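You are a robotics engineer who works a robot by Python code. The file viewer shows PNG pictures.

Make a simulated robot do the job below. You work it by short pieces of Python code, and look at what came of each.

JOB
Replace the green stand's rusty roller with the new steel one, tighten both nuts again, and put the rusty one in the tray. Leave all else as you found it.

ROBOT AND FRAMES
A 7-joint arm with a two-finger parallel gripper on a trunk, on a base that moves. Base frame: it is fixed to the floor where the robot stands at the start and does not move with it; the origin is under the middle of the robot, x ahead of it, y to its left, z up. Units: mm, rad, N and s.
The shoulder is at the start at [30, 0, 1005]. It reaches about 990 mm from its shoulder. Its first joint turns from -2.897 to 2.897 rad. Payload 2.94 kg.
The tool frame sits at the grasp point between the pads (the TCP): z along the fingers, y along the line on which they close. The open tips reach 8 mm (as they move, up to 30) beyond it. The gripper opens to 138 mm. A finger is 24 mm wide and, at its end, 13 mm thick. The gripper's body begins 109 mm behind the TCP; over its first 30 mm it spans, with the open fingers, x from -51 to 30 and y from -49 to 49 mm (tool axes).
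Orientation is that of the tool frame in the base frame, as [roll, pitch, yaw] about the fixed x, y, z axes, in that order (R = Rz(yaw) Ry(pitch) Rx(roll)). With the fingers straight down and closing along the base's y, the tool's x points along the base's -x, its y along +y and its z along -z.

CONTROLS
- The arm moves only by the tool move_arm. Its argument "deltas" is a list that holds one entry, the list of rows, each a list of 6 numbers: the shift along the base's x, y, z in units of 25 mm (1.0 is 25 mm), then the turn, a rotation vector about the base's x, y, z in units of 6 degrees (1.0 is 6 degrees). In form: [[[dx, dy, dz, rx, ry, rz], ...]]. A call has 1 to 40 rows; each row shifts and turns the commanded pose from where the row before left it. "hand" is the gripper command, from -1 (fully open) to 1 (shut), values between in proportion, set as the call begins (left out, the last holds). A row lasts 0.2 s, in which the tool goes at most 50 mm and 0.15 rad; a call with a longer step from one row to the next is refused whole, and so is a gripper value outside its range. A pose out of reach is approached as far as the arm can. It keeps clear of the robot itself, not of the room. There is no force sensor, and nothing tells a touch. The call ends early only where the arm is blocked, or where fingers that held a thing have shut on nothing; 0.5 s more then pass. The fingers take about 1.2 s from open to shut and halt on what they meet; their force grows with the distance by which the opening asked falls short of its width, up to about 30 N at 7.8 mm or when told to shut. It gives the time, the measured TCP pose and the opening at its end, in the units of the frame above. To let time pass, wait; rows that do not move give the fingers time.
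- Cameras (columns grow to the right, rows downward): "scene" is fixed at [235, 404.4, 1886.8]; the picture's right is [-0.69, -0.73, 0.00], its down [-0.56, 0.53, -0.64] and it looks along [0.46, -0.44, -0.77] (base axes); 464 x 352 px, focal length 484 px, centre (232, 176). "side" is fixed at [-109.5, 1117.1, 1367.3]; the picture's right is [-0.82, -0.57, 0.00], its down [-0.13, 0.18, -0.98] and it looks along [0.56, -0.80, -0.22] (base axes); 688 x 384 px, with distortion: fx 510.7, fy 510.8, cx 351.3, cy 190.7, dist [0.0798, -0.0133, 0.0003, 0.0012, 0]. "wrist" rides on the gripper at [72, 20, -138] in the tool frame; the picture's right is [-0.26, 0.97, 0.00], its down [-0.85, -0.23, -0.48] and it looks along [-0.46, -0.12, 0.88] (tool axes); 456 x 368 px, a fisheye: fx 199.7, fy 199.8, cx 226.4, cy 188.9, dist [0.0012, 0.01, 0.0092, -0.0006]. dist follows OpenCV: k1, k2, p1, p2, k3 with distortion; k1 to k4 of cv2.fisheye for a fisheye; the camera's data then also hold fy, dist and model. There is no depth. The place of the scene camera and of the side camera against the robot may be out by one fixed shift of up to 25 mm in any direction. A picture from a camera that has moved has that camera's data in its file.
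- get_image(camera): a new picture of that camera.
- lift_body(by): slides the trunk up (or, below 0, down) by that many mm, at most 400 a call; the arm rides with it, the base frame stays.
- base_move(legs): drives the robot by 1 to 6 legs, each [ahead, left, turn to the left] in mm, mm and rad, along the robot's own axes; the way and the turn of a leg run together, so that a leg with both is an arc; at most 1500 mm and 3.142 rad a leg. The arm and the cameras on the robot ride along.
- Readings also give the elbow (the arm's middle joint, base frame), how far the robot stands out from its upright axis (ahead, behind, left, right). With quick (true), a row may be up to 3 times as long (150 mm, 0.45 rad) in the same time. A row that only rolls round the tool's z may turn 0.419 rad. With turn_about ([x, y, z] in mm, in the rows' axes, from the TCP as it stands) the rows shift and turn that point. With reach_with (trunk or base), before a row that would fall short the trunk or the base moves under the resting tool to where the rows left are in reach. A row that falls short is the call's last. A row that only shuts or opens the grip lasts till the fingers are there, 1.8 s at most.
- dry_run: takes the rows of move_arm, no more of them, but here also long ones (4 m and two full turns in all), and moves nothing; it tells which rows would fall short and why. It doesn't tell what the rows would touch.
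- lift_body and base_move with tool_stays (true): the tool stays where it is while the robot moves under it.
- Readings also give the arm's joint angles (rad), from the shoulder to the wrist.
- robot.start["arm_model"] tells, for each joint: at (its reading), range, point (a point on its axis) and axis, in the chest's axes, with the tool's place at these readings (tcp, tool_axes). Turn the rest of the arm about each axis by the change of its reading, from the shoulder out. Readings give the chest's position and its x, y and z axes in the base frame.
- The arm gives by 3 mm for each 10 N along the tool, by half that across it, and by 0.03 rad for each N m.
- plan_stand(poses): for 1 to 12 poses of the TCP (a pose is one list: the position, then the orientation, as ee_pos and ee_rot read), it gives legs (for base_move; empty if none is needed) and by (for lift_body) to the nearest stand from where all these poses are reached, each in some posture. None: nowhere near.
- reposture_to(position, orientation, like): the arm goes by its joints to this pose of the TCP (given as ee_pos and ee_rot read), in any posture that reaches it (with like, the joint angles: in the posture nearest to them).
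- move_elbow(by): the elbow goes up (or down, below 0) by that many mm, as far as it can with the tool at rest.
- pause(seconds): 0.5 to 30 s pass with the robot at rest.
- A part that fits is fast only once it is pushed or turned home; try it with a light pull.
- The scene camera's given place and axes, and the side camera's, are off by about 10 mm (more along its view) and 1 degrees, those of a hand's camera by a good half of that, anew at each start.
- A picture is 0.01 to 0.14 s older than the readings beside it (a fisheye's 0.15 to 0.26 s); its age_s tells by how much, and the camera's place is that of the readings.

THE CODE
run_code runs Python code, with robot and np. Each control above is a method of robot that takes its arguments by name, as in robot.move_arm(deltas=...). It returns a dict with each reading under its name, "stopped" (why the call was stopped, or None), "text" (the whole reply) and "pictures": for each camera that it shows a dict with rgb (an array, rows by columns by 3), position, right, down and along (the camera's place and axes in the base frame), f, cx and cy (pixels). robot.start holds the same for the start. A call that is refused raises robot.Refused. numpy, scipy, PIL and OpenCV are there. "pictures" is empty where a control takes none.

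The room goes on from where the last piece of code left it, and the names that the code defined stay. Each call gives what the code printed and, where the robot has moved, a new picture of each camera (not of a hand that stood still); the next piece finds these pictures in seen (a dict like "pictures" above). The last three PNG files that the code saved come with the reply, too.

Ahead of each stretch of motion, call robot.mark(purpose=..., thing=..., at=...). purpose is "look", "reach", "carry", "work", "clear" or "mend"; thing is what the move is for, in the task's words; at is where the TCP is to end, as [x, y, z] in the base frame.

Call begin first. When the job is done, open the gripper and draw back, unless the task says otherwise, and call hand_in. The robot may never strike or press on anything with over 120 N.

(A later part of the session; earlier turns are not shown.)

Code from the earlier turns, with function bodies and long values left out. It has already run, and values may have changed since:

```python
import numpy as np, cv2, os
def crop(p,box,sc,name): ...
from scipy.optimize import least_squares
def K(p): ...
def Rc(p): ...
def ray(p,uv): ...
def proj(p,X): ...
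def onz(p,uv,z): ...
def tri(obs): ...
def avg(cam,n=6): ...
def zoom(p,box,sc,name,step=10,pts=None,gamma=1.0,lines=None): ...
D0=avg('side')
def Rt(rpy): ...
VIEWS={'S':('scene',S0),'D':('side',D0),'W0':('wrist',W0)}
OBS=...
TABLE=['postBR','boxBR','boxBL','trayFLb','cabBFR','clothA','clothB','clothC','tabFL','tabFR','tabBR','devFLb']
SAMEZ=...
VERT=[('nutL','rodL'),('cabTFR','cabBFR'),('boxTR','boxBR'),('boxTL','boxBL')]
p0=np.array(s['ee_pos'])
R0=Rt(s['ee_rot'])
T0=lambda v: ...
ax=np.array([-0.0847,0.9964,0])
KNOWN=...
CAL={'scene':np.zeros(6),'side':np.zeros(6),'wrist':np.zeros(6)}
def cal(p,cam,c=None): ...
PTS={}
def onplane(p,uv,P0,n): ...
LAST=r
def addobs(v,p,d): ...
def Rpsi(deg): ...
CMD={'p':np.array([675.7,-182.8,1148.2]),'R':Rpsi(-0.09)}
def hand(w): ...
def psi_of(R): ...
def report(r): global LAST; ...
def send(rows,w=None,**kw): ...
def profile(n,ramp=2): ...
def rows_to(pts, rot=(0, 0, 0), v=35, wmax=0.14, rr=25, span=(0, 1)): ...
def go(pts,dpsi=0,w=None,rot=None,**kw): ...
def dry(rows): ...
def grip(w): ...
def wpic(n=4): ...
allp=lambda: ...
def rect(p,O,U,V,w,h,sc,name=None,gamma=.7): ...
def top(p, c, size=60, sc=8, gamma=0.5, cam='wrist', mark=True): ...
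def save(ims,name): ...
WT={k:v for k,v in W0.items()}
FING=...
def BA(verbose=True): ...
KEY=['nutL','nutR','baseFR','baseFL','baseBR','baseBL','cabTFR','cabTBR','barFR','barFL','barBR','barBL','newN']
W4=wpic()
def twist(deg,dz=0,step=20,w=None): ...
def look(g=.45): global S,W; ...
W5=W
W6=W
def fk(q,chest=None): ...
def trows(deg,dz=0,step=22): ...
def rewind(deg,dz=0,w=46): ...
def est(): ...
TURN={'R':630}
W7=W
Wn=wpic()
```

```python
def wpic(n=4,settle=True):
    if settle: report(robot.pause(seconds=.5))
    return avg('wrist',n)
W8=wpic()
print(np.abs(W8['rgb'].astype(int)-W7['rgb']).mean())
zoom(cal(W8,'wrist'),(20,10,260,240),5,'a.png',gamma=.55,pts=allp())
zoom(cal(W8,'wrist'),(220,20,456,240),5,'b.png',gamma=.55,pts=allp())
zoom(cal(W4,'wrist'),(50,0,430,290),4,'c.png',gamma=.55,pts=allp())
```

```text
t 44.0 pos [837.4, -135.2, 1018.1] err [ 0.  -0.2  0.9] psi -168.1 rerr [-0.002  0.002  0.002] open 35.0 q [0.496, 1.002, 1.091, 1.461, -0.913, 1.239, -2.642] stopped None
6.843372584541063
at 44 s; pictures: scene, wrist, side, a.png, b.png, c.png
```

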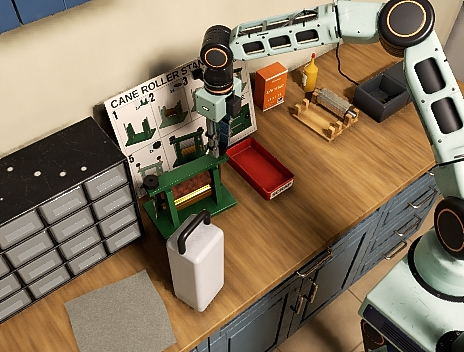

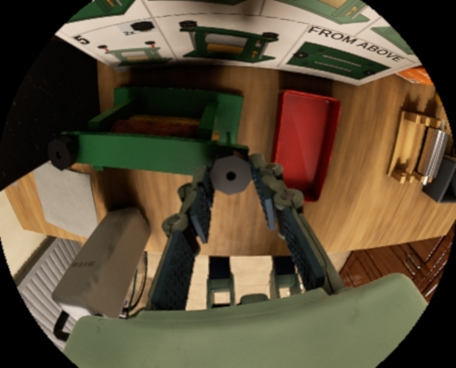

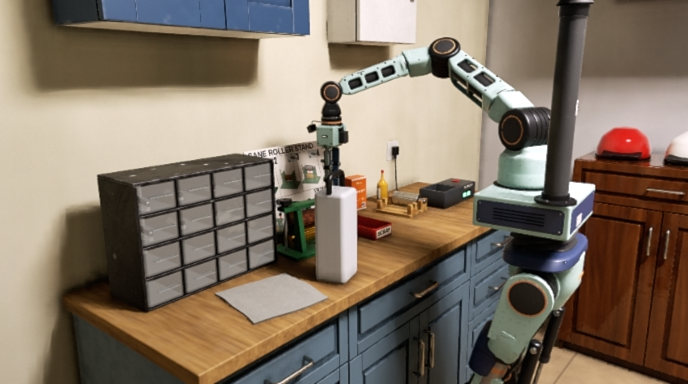

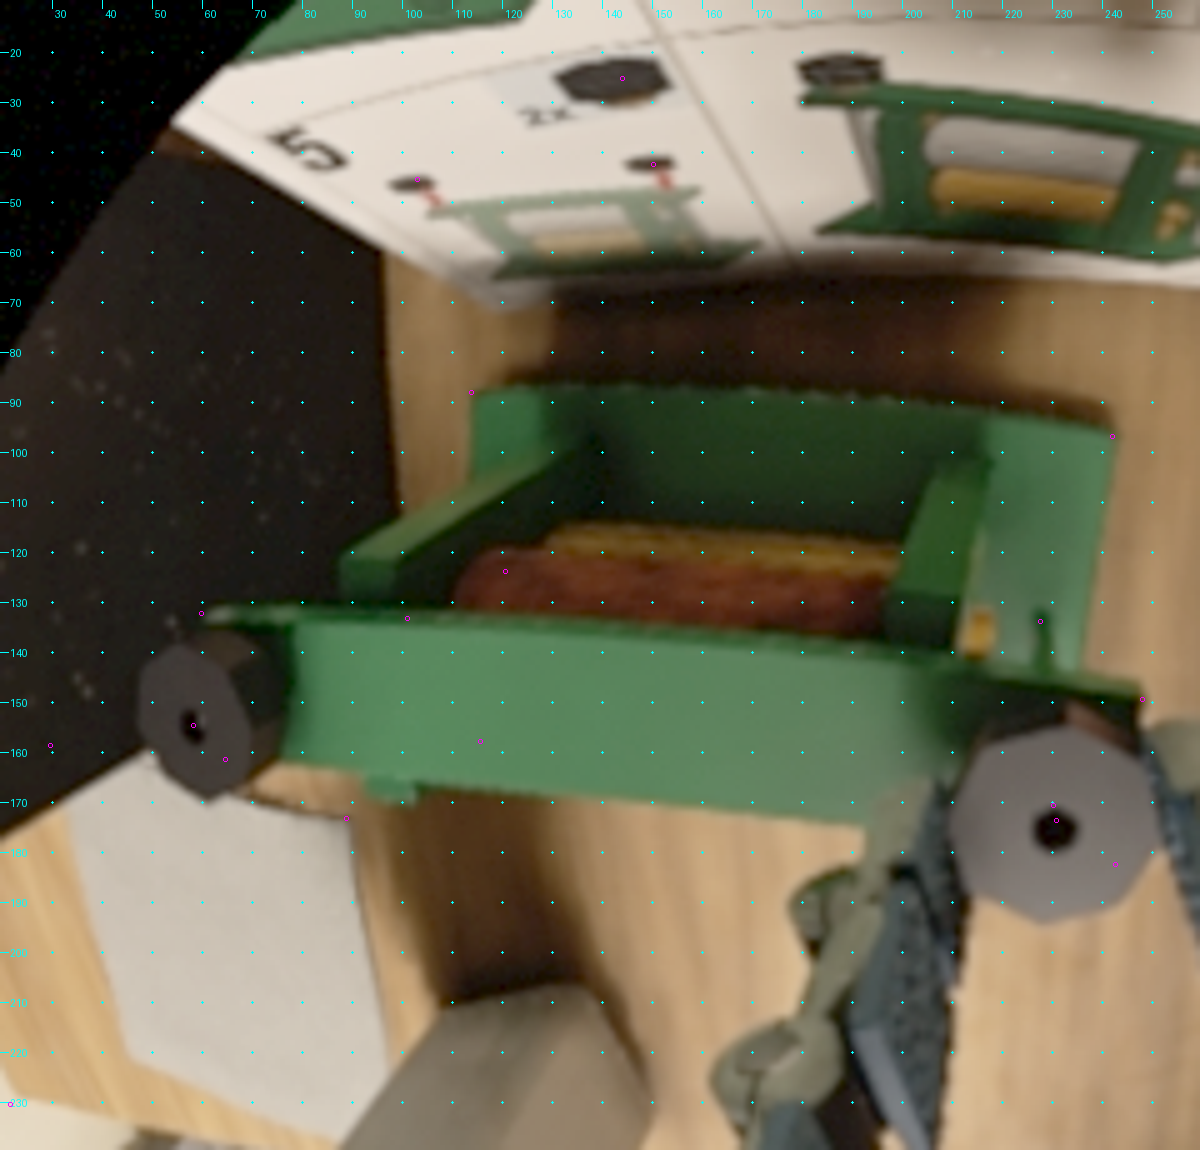

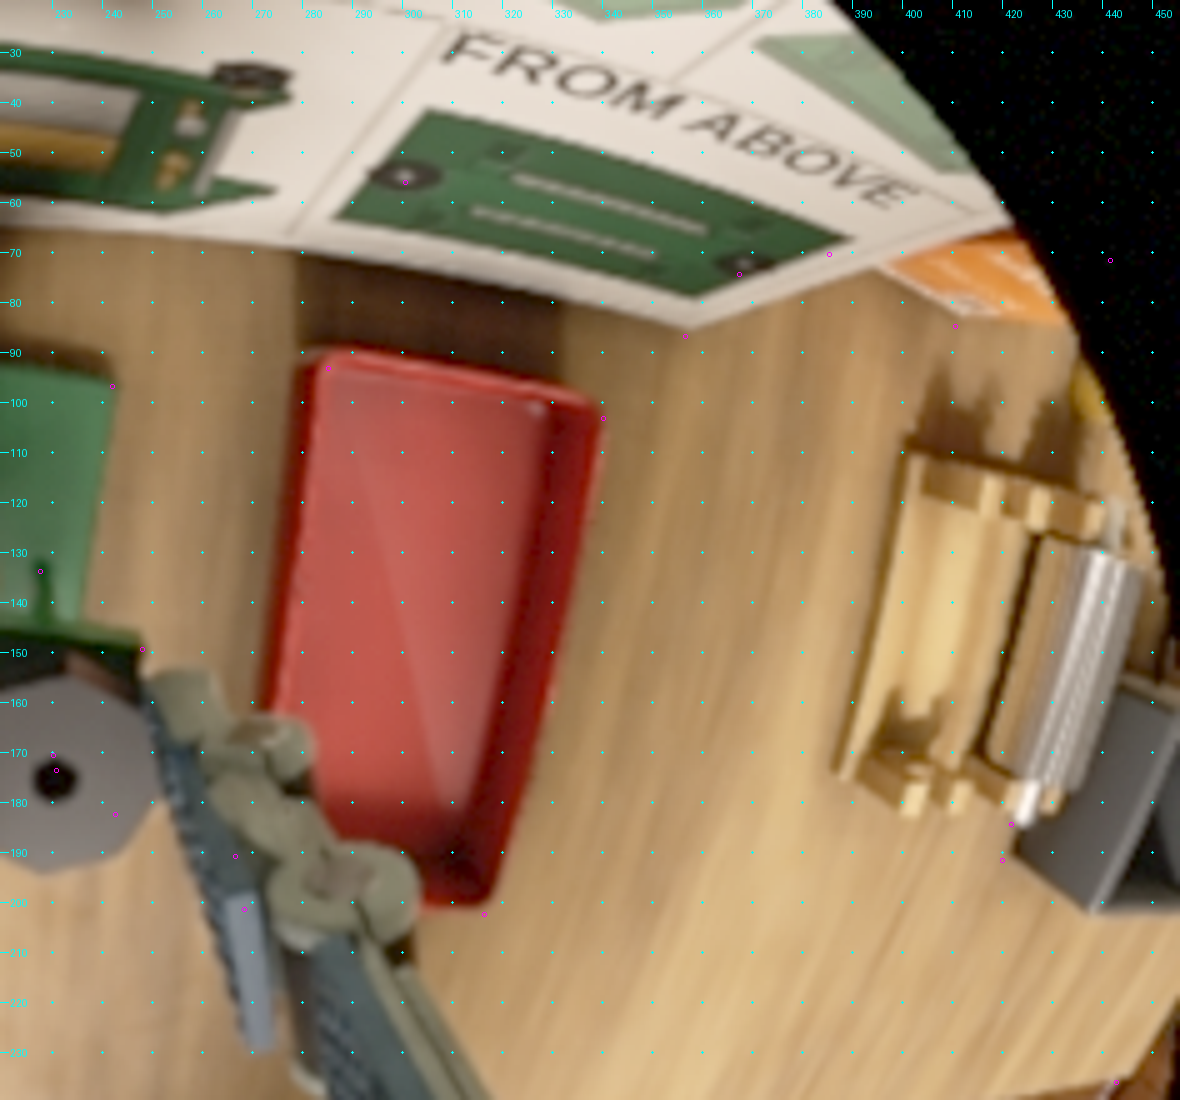

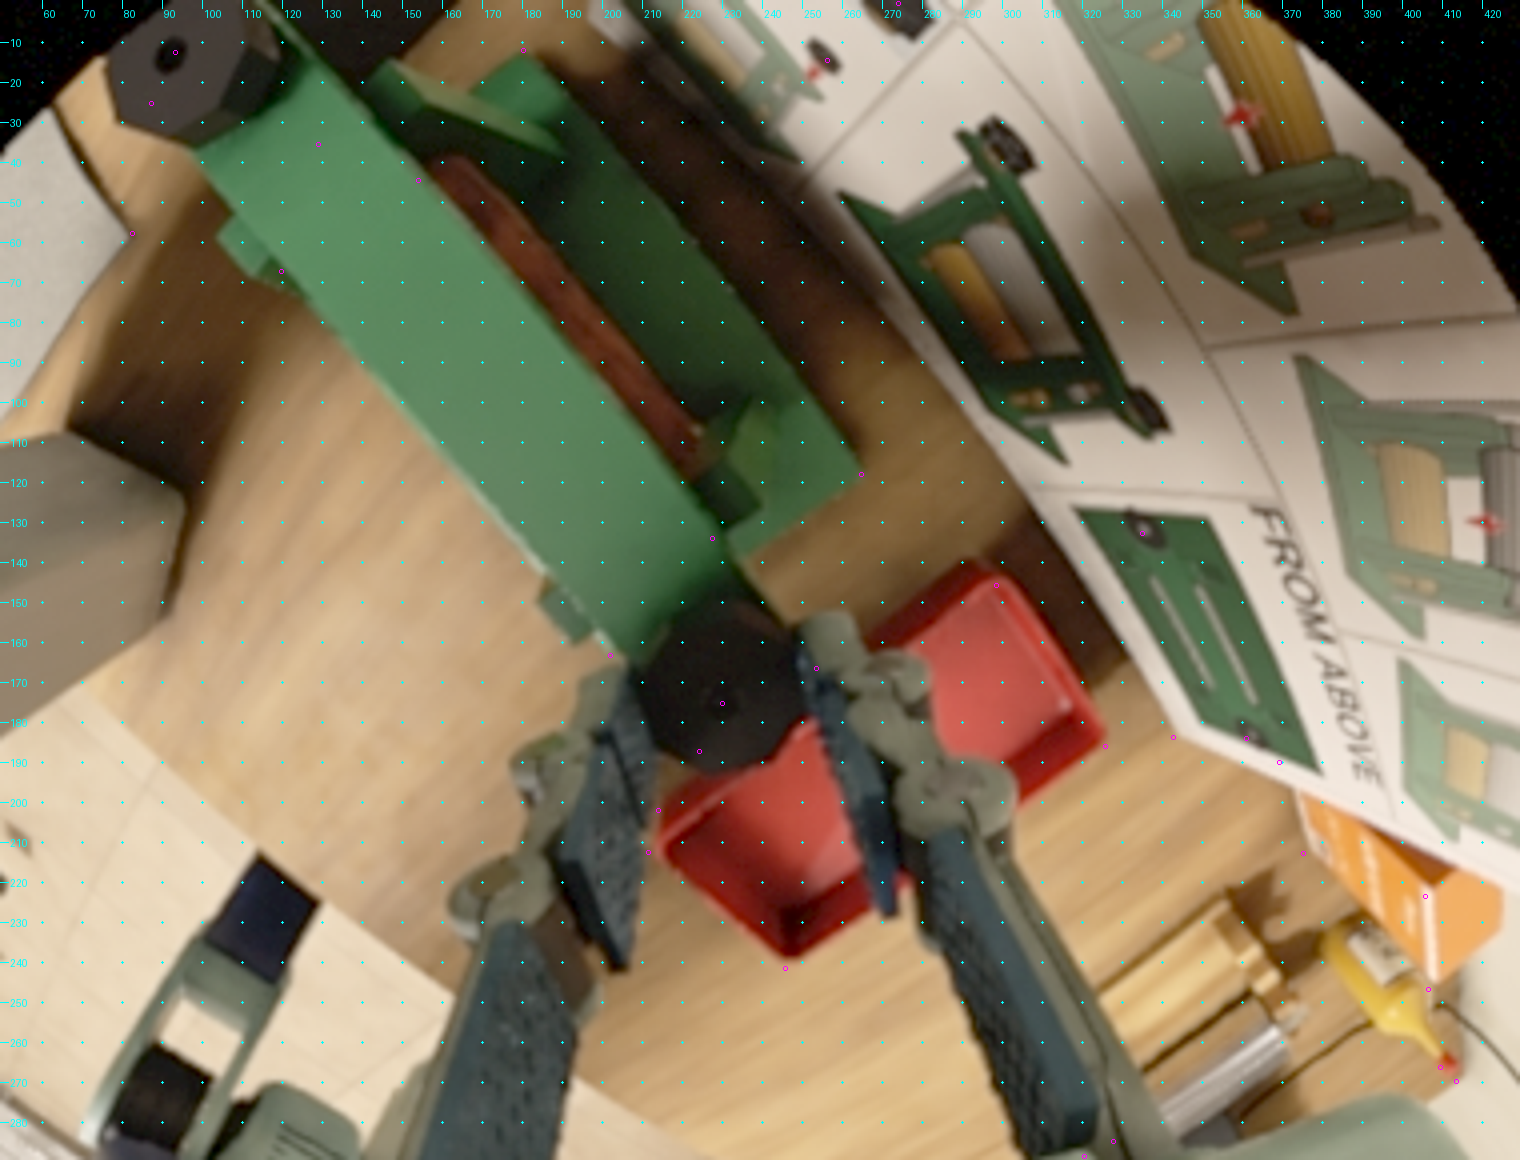

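```python
addobs('W8',W8,{'nutL':(58,154.7),'baseBL':(114,87.3),'baseBR':(242.7,95.3),'barBR':(248,149),'clothA':(89.3,173.5),'clothB':(33,166.5),'pNut':(142.2,25.3),'pn1':(101.8,46.3),'pn2':(149.6,42),'pa2':(300.5,54.6),'pa1':(368.7,72.3),'postBR':(357,85.3),'boxBR':(411,82.8),'devFLb':(422,190),'newN':(424.3,183.8)})
del OBS['clothB']['W8']
addobs('W4',W4,{'nutL':(92.3,13),'nutR':(230.2,175),'baseBL':(180.5,12.5),'baseBR':(265.3,117.7),'clothA':(82.6,58.7),'pn2':(255.5,13.3),'pa2':(335.5,131.7),'pa1':(362,183),'postBR':(343.6,183),'boxTL':(407,221.3),'boxTR':(408.3,245.3),'bottle':(411.8,265)})
import inspect
LOOSE={'W2','W3'}
def BA(verbose=True):
    names=list(OBS)
    for n in names:
        if n not in PTS:
            o=[(cal(VIEWS[v][1],VIEWS[v][0]),uv) for v,uv in OBS[n].items()]
            PTS[n]=tri(o)[0] if len(o)>1 else onz(*o[0],900)
    wv=[v for v in VIEWS if VIEWS[v][0]=='wrist']; k0=22+6*len(wv)
    x0=np.r_[CAL['scene'],CAL['side'],CAL['wrist'],45,11.5,8,29.5,np.zeros(6*len(wv)),np.concatenate([PTS[n] for n in names])]
    idx={n:i for i,n in enumerate(names)}
    per={v:([idx[n] for n in names if v in OBS[n]],np.array([OBS[n][v] for n in names if v in OBS[n]])) for v in VIEWS}
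    sg=np.array([1.2 if n[:4] in('tray','clot','tabF','tabB','rodR','rodL','hA','hB','newN') else .5 for n in names])
    sv=np.array([[2,2,2,.012,.012,.012] if v in LOOSE else [.7,.7,.7,.0012,.0012,.0012] for v in wv])
    def f(x,rep=False):
        C={'scene':x[:6],'side':x[6:12],'wrist':x[12:18]}; X=x[k0:].reshape(-1,3); r=[]; dv=x[22:k0].reshape(-1,6)
        V={v:cal(p,c,C[c]+(dv[wv.index(v)] if v in wv else 0)) for v,(c,p) in VIEWS.items()}
        if rep: globals()['VV']=V
        r+=[(dv/sv).ravel(),[(x[19]-11.5)/.7,(x[20]-8)/.5,(x[21]-29.3)/.7]]
        for v,(ii,uv) in per.items():
            if not ii: continue
            e=np.atleast_2d(proj(V[v],X[ii]))-uv; r.append((e/sg[ii,None]).ravel())
            if rep: print(v,'rms',np.sqrt((e**2).mean()).round(2),[(names[i],a.round(1).tolist()) for i,a in zip(ii,e) if np.abs(a).max()>1.2],(dv[wv.index(v),:3].round(1),dv[wv.index(v),3:].round(3)) if v in wv else '')
        for v,Xk,uv,s_ in KNOWN[:2]: r.append((proj(V[v],Xk)-uv)/s_)
        e=proj(cal(WT,'wrist',C['wrist']),[[a*x[19],b,x[20+c]] for (a,b,c),_ in FING])-[u for _,u in FING]; r.append(e.ravel()/.8)
        if rep: print('fingers',x[19:22].round(1),e.round(1).tolist())
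        ring=T0([0,0,-272])+ax*x[18]
        r.append((proj(V['S'],ring)-(323.7,172.3))/1.5); r.append((proj(V['D'],ring)-(426.8,37.8))/1)
        for c,sp,sr in(('scene',15,.015),('side',15,.015),('wrist',6,.012)): r+= [C[c][:3]/sp,C[c][3:]/sr]
        for g in SAMEZ:
            z=X[[idx[n] for n in g],2]; r.append((z-z.mean())/(1.5 if g is TABLE else .5))
        for a,b in VERT: r.append((X[idx[a],:2]-X[idx[b],:2])/1)
        return np.concatenate(r)
    o=least_squares(f,x0,loss='soft_l1',f_scale=1.5,x_scale='jac',max_nfev=20); x=o.x
    CAL.update(scene=x[:6],side=x[6:12],wrist=x[12:18])
    sd=np.sqrt(np.diag(np.linalg.pinv(o.jac.T@o.jac)))
    f(x,True)
    for c in CAL: print(c,CAL[c][:3].round(1),np.degrees(CAL[c][3:]).round(2))
    for n in names:
        PTS[n]=x[k0:].reshape(-1,3)[idx[n]]
        if verbose is True or (verbose and n in verbose): print(n,PTS[n].round(1),sd[k0:].reshape(-1,3)[idx[n]].round(1))
    print('table',np.mean([PTS[n][2] for n in TABLE]))
BA(KEY)
WTc=cal(WT,'wrist'); print(onz(WTc,(230.5,175.5),20.3))
robot.mark(purpose='carry',thing='right nut of the green stand',at=[665,-200,865])
r=go([[837.4,-135,1052],[750,-170,1030],[665,-200,930],[665,-200,872]],dpsi=-150,rr=15,span=(.08,.95),v=30)
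W9=wpic(); est()
S9=avg('scene',3);D9=avg('side',3)
zoom(cal(S9,'scene'),(190,130,330,230),8,'a.png',gamma=.6,pts=[[665,-200,822]])
zoom(cal(D9,'side'),(350,200,430,260),12,'b.png',gamma=.7,pts=[[665,-200,822]])
```

```text
S rms 0.29 [] 
D rms 0.43 [] 
W0 rms 0.41 [] (array([ 0.3, -0.3,  0.2]), array([-0.   , -0.001,  0.001]))
W1 rms 0.46 [('rodR', [0.2, -2.7])] (array([-0.3,  0.6, -0.2]), array([ 0.   ,  0.001, -0.   ]))
W2 rms 0.32 [] (array([-1.1,  0. , -1. ]), array([-0.   , -0.005,  0.006]))
W3 rms 0.25 [] (array([-0.5, -0.4, -1.1]), array([ 0.   , -0.008,  0.007]))
W8 rms 0.28 [] (array([-0. ,  0. ,  0.3]), array([0., 0., 0.]))
W4 rms 0.24 [] (array([ 0.2,  0.1, -0.2]), array([-0.   , -0.   , -0.001]))
fingers [11.3  7.9 29.2] [[-0.1, -0.2], [-0.2, -0.1], [-0.3, 0.2], [-0.1, -0.4], [0.7, -0.4], [0.1, 0.2], [0.2, -0.1], [-0.4, 0.4]]
scene [-1.4  2.3  8.7] [ 0.82 -0.54  0.76]
side [-10.8   9.8   4.8] [ 0.66 -0.32 -0.45]
wrist [-5.5  1.   6.7] [ 0.07 -0.8   0.5 ]
nutL [872.4  49.2 990.1] [0.8 1.  1. ]
nutR [ 837.7 -135.2  990.3] [0.6 0.6 1.1]
baseFR [ 772.3 -137.9  830.5] [0.8 0.8 1.5]
baseFL [810.8  75.  830.8] [1.3 1.3 1.5]
baseBL [937.4  51.8 830.4] [1.  1.2 1.5]
cabTFR [ 861.3  101.4 1117.6] [1.2 1.2 1.2]
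cabTBR [1017.6   88.1 1117.7] [2.  1.7 1.3]
newN [ 745.4 -603.2  865.8] [2.2 4.7 3.7]
barFR [ 816.9 -147.4  967.9] [1.  0.8 1.6]
barFL [857.3  66.8 967.9] [1.7 1.6 1.6]
baseBR [ 898.4 -160.6  830.4] [0.8 0.8 1.5]
barBR [ 852.6 -152.9  968. ] [0.7 0.7 1.6]
barBL [893.2  59.9 967.9] [1.  1.6 1.6]
table 820.2197107901069
[ 0.45740685  0.26466982 20.3       ]
t 49.2 pos [666.3, -200.8, 873.2] err [ 1.3 -0.8  1.2] psi 41.7 rerr [ 0.001  0.003 -0.001] open 35.0 q [0.288, 0.702, 0.358, 2.154, -0.63, 0.391, -0.147] stopped None
t 49.7 pos [666.3, -200.7, 873.3] err [ 1.3 -0.7  1.3] psi 41.9 rerr [0.001 0.004 0.002] open 35.0 q [0.288, 0.702, 0.358, 2.154, -0.63, 0.391, -0.148] stopped None
  est [ 665.  -200.3  873.4] est-cmd [-0.  -0.3  1.4] z [873.3 873.2 873.7]
at 50 s; pictures: scene, wrist, side, a.png, b.png
```

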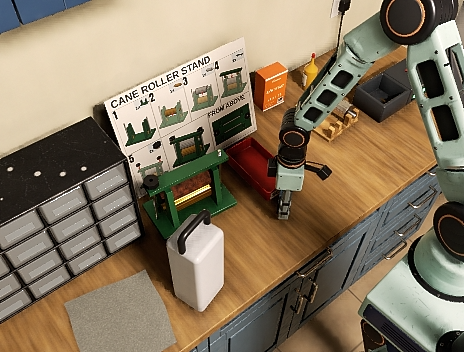

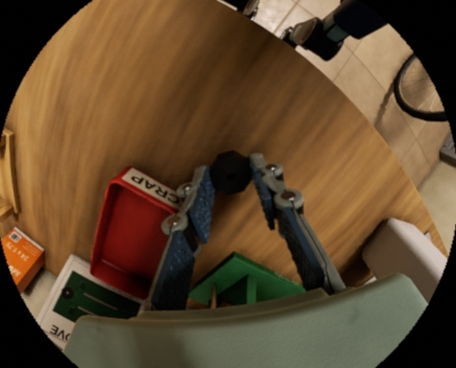

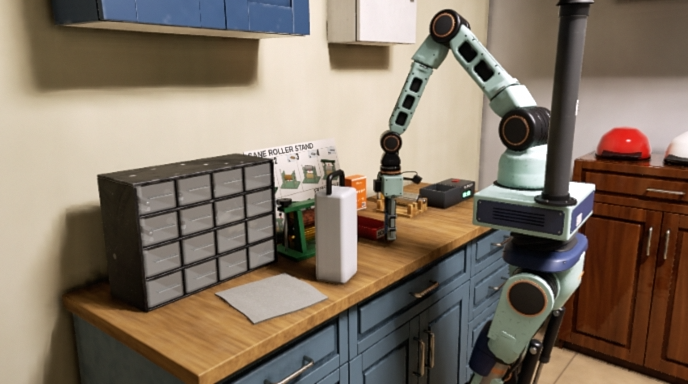

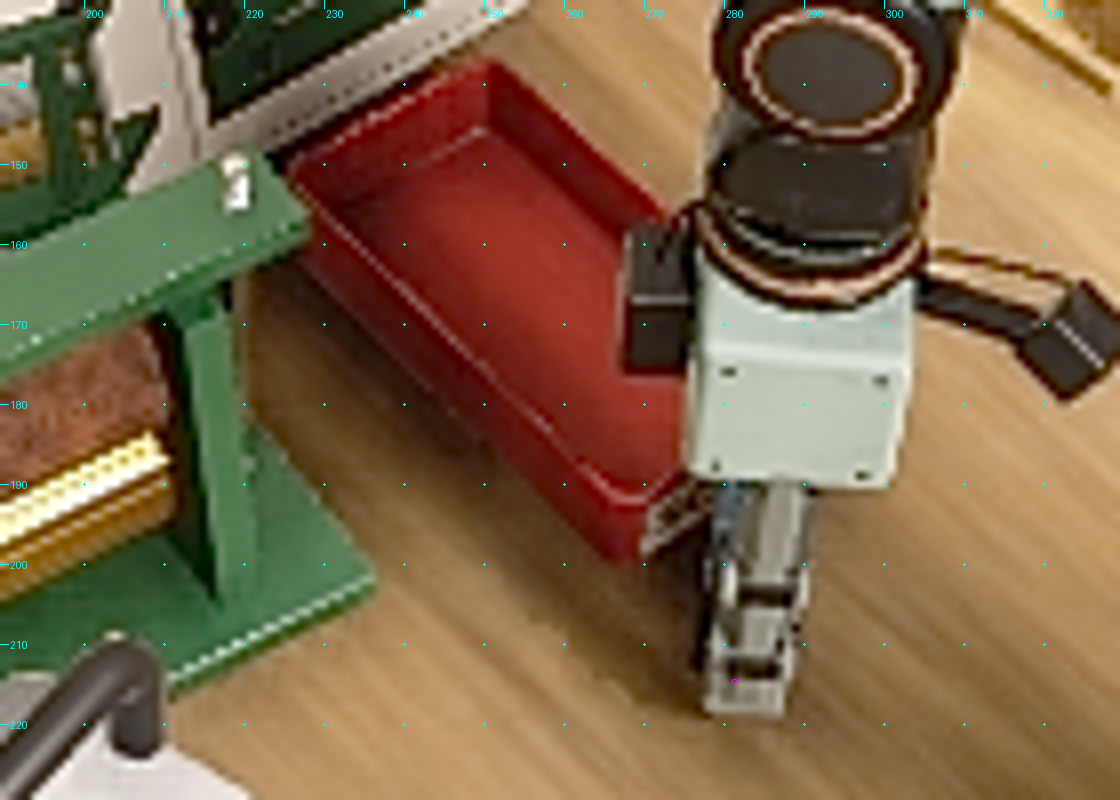

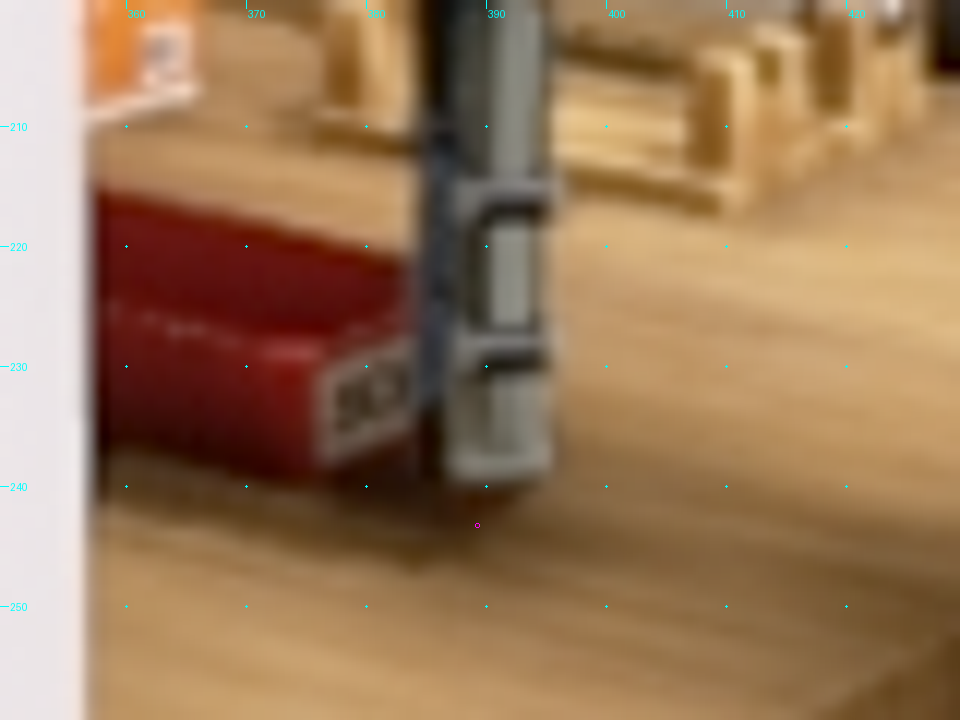

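```python
r=go([665,-200,860],v=5); e=est()
W=wpic(settle=False)
zoom(cal(W,'wrist'),(185,130,285,220),8,'a.png',gamma=.4)
zoom(cal(W9,'wrist'),(185,130,285,220),8,'b.png',gamma=.4)
```

```text
t 50.9 pos [665.3, -199.8, 860.7] err [0.3 0.2 0.7] psi 41.9 rerr [0.001 0.004 0.002] open 35.0 q [0.264, 0.731, 0.328, 2.147, -0.648, 0.363, -0.133] stopped None
  est [ 665.3 -200.2  861.4] est-cmd [ 0.3 -0.2  1.4] z [860.7 860.9 862.5]
at 51 s; pictures: scene, wrist, side, a.png, b.png
```

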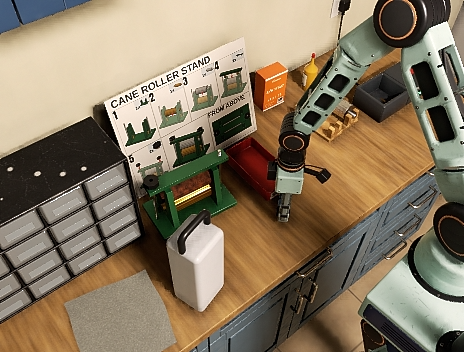

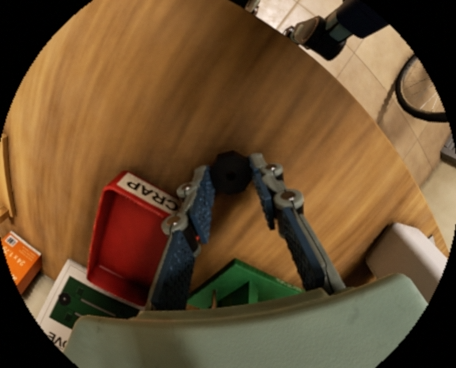

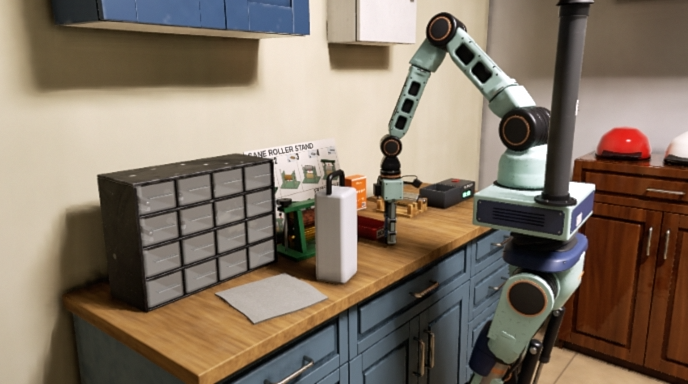

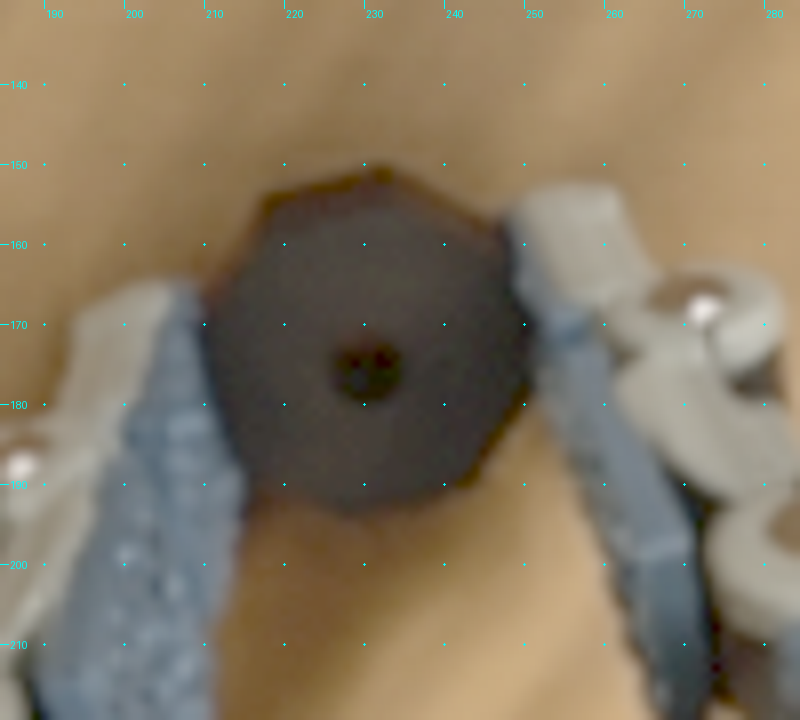

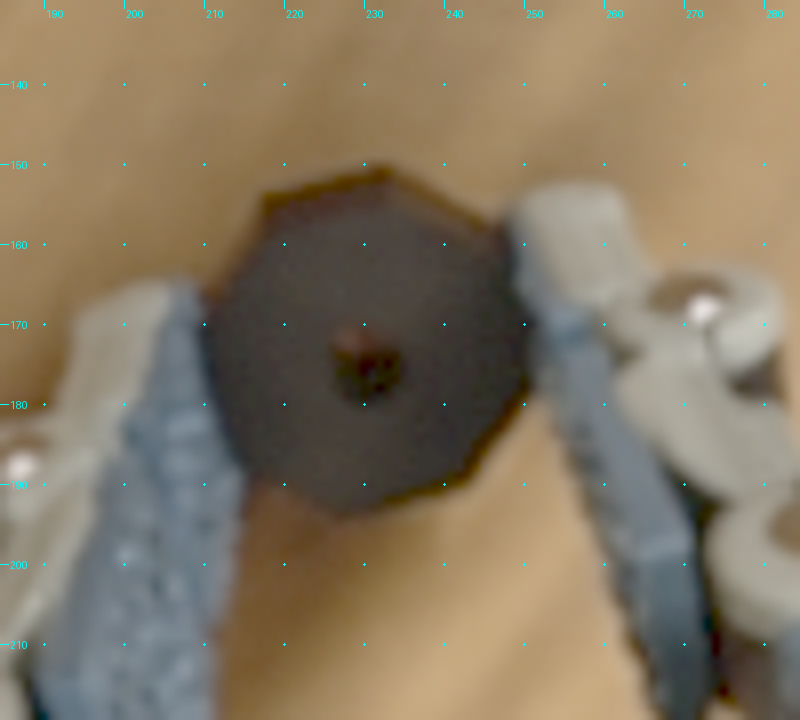

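```python
r=go([665,-200,857],v=5); e=est()
```

```text
t 51.2 pos [665.3, -199.8, 860.5] err [0.3 0.2 3.5] psi 41.9 rerr [0.003 0.002 0.002] open 35.0 q [0.262, 0.733, 0.326, 2.147, -0.649, 0.36, -0.131] stopped None
  est [ 664.5 -199.6  860.8] est-cmd [-0.5  0.4  3.8] z [860.5 860.5 861.3]
at 51 s; pictures: scene, wrist, side
```

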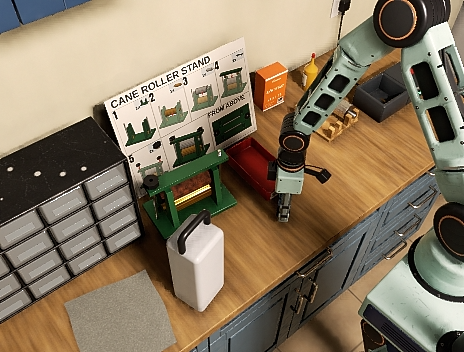

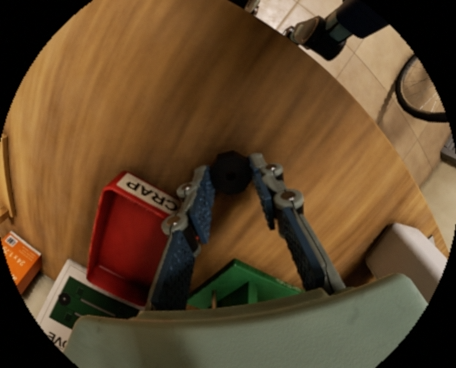

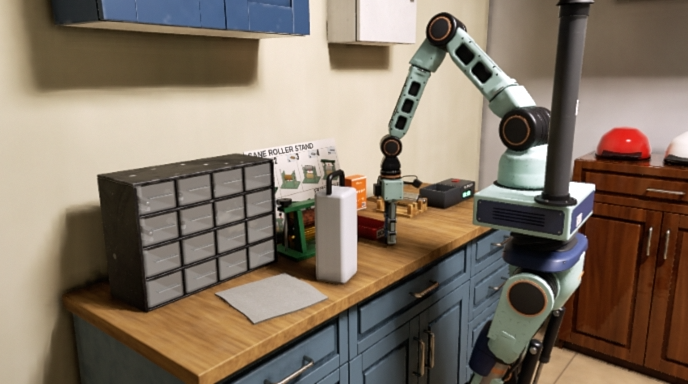

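```python
NUTR=dict(p=np.array([665,-200,859.7]),psi=psi_of(CMD['R']))
for x in (12,15):
    print(x,[onplane(WTc,uv,[x,0,0],[1,0,0]).round(1) for uv in [(288,195),(303,197),(270,166),(283,168),(171,219),(186,186),(176.5,191)]])
Dc=cal(D0,'side')
for uv in [(409.5,109.3),(430,110.5),(424,114),(420,110)]:
    print(uv,(R0.T@(onplane(Dc,uv,T0([0,49,0]),[0,1,0])-p0)).round(1))
print('knuckle x',[(R0.T@(onplane(Dc,uv,T0([0,85,0]),[0,1,0])-p0)).round(1) for uv in [(405,132),(415,132.5)]])
print('cam',[(R0.T@(onplane(Dc,uv,T0([0,20,0]),[0,1,0])-p0)).round(1) for uv in [(461,98),(466,90)]])
B=[T0([x,y,-109]) for x in(-37,30) for y in (-49,49)]
zoom(Dc,(395,70,475,140),12,'a.png',gamma=.7,pts=B)
```

```text
12 [array([ 12. ,  32.4, -45.6]), array([ 12. ,  39.1, -50.6]), array([12. , 31.1, -4.6]), array([ 12. ,  38.5, -12.4]), array([ 12. , -33.3, -44.2]), array([ 12., -31.,  -5.]), array([ 12. , -37.6,  -9.5])]
15 [array([ 15. ,  31.4, -50.2]), array([ 15. ,  37.7, -54.9]), array([ 15. ,  30.1, -11.3]), array([ 15. ,  37.2, -18.7]), array([ 15. , -30.9, -48.9]), array([ 15. , -28.7, -11.7]), array([ 15., -35., -16.])]
(409.5, 109.3) [ -23.9   49.1 -114.9]
(430, 110.5) [  27.2   49.1 -114.1]
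(424, 114) [  12.8   49.1 -105.8]
(420, 110) [   2.6   49.1 -114.3]
knuckle x [array([-14.7,  85. , -67.7]), array([ 10.2,  85. , -68.1])]
cam [array([  86.1,   20. , -141.1]), array([  96.5,   20. , -158.3])]
at 51 s; pictures: a.png
```

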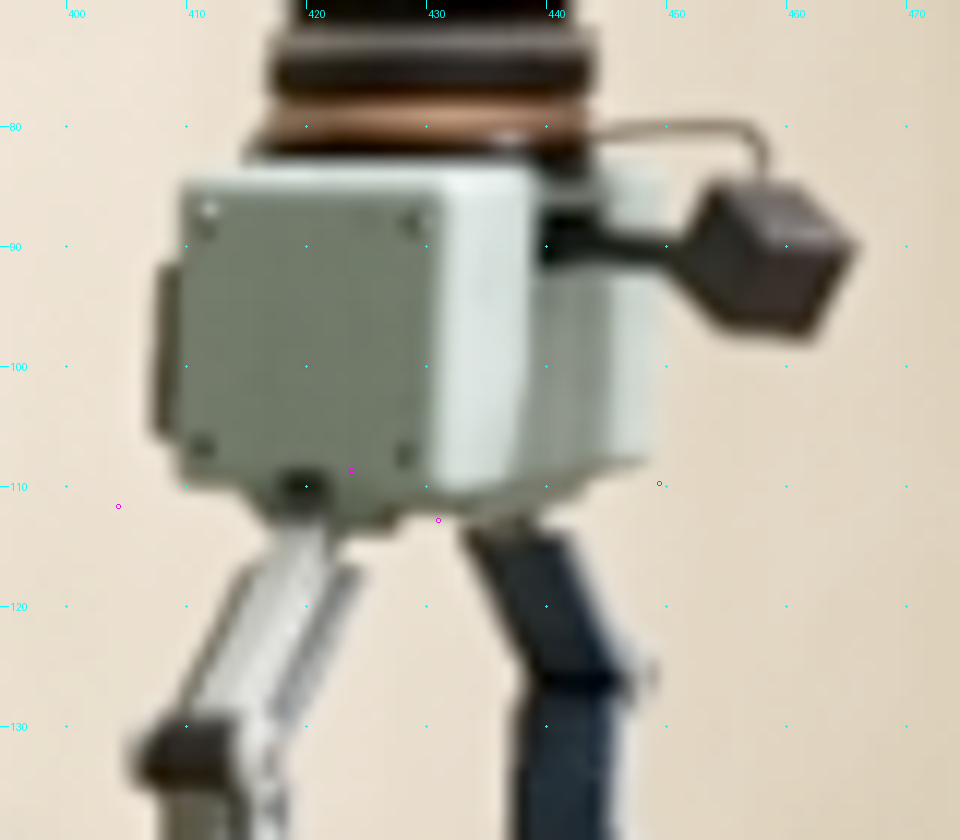

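```python
robot.mark(purpose='clear',thing='right nut of the green stand',at=[665,-200,900])
r=grip(45)
robot.mark(purpose='reach',thing='left nut of the green stand',at=[872,49,1013])
r=go([[665,-200,930],[765,-90,1050],[872.4,49.2,1052],[872.4,49.2,1035]],dpsi=-123.2-psi_of(CMD['R']),rr=25,span=(.08,.95),v=32)
W10=wpic(); est()
S=avg('scene',3);D=avg('side',3)
zoom(cal(W10,'wrist'),(20,0,440,320),3,'a.png',gamma=.5,pts=allp(),step=20)
save([top(W10,PTS['nutL'],70)],'b.png')
zoom(cal(D,'side'),(230,100,330,220),9,'c.png',gamma=.7)
```

```text
t 51.8 pos [665.0, -202.1, 857.1] err [ 0.  -2.1  0.1] psi 41.9 rerr [0.003 0.002 0.002] open 45.3 q [0.258, 0.74, 0.319, 2.147, -0.653, 0.353, -0.127] stopped None
t 57.5 pos [873.7, 48.1, 1035.7] err [ 1.3 -1.1  0.7] psi -123.0 rerr [-0.     0.003  0.003] open 45.3 q [-0.45, 0.942, -0.093, 0.962, 0.082, 1.243, 2.513] stopped None
t 58.0 pos [873.8, 48.1, 1035.9] err [ 1.4 -1.1  0.9] psi -122.9 rerr [-0.     0.003  0.005] open 45.3 q [-0.45, 0.942, -0.093, 0.963, 0.082, 1.241, 2.513] stopped None
  est [ 873.1   47.7 1035.9] est-cmd [ 0.7 -1.5  0.9] z [1035.9 1035.  1036.9]
at 58 s; pictures: scene, wrist, side, a.png, b.png, c.png
```

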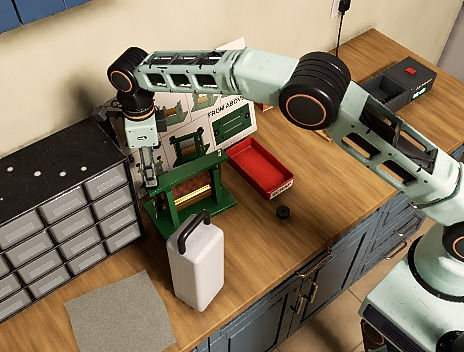

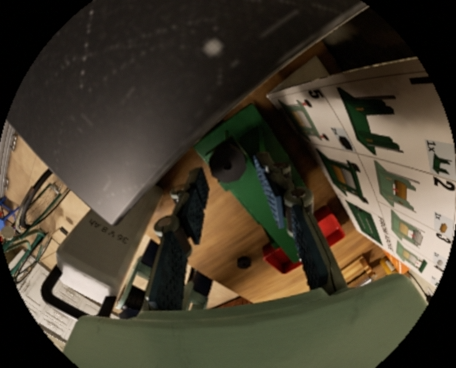

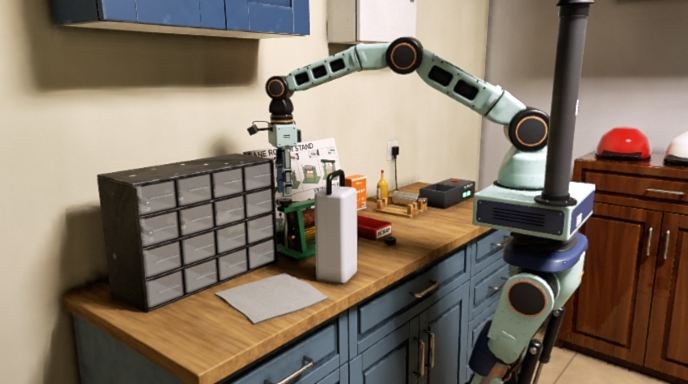

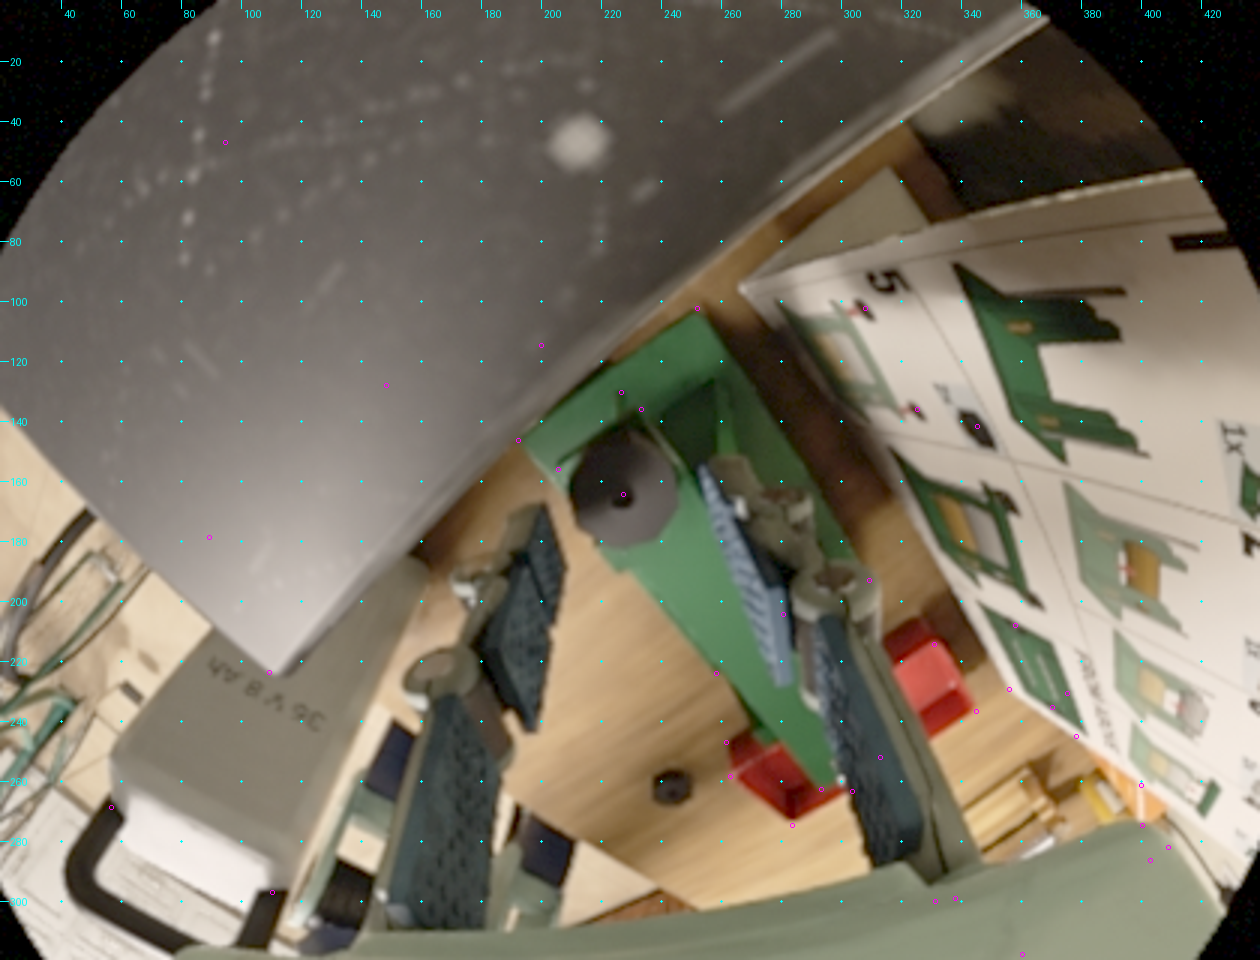

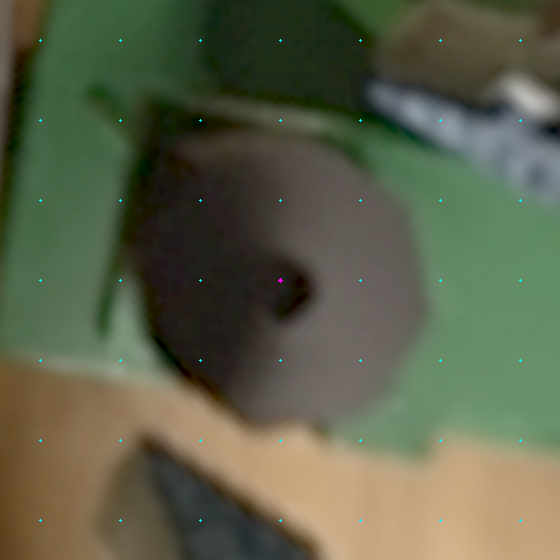

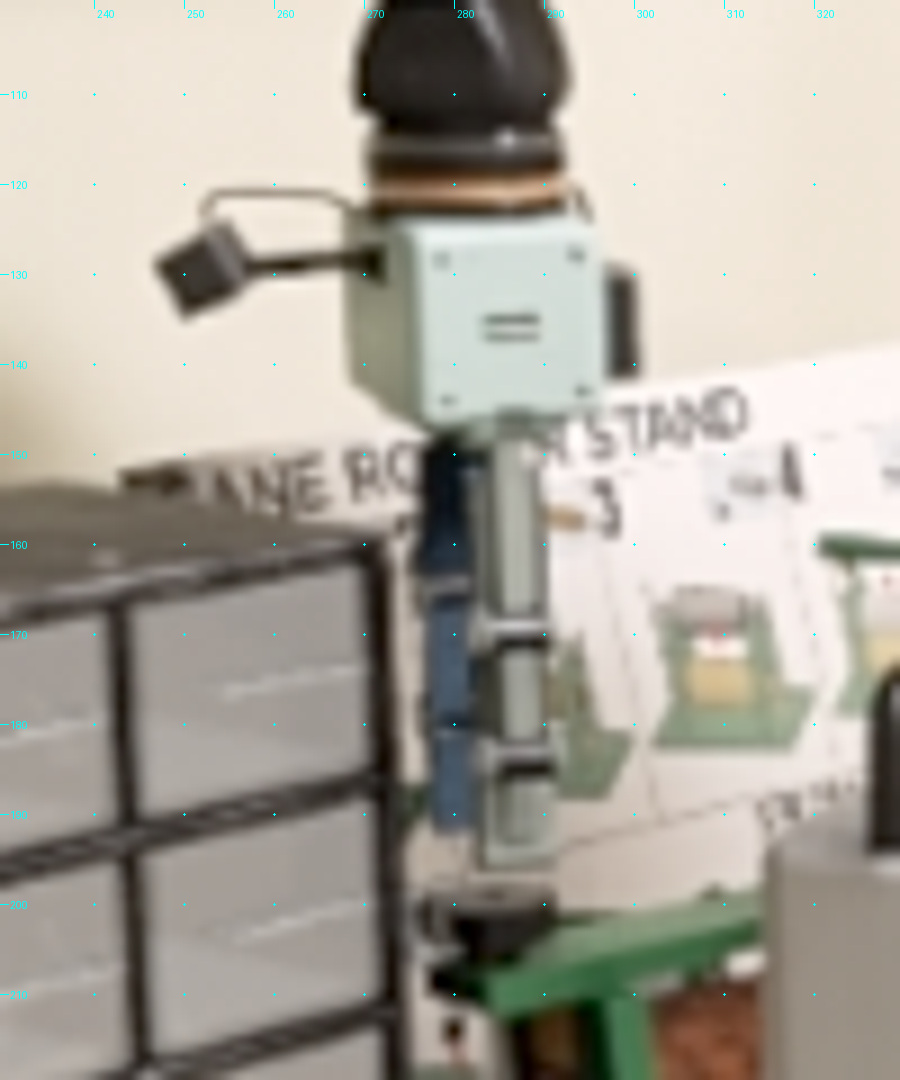

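```python
d=Rt(LAST['ee_rot'])@onz(WTc,(227.1,164.9),1035.9-990.1); print(d)
tgt=[CMD['p'][0]+d[0]*.8,CMD['p'][1]+d[1]*.8,1011.6]; print(tgt)
r=go(tgt,v=10); est()
r=grip(0); est()
W=wpic(settle=False); D=avg('side',3)
zoom(cal(W,'wrist'),(165,110,305,230),7,'a.png',gamma=.45)
zoom(cal(D,'side'),(230,100,330,220),9,'c.png',gamma=.7)
```

```text
[ -1.78812201   1.81119995 -45.79489758]
[np.float64(870.9695023943918), np.float64(50.648959957803655), 1011.6]
t 59.1 pos [871.8, 50.9, 1013.6] err [0.8 0.3 2. ] psi -122.9 rerr [-0.     0.003  0.005] open 45.3 q [-0.44, 0.962, -0.063, 0.991, 0.058, 1.192, 2.527] stopped None
  est [ 871.4   50.5 1013.2] est-cmd [ 0.4 -0.1  1.6] z [1013.6 1011.9 1014.1]
t 59.8 pos [871.6, 51.0, 1013.7] err [0.6 0.4 2.1] psi -123.4 rerr [ 0.002  0.002 -0.004] open 35.5 q [-0.442, 0.96, -0.065, 0.991, 0.061, 1.194, 2.534] stopped None
  est [ 870.9   50.7 1014.1] est-cmd [-0.   0.1  2.5] z [1013.7 1013.3 1015.4]
at 60 s; pictures: scene, wrist, side, a.png, c.png
```

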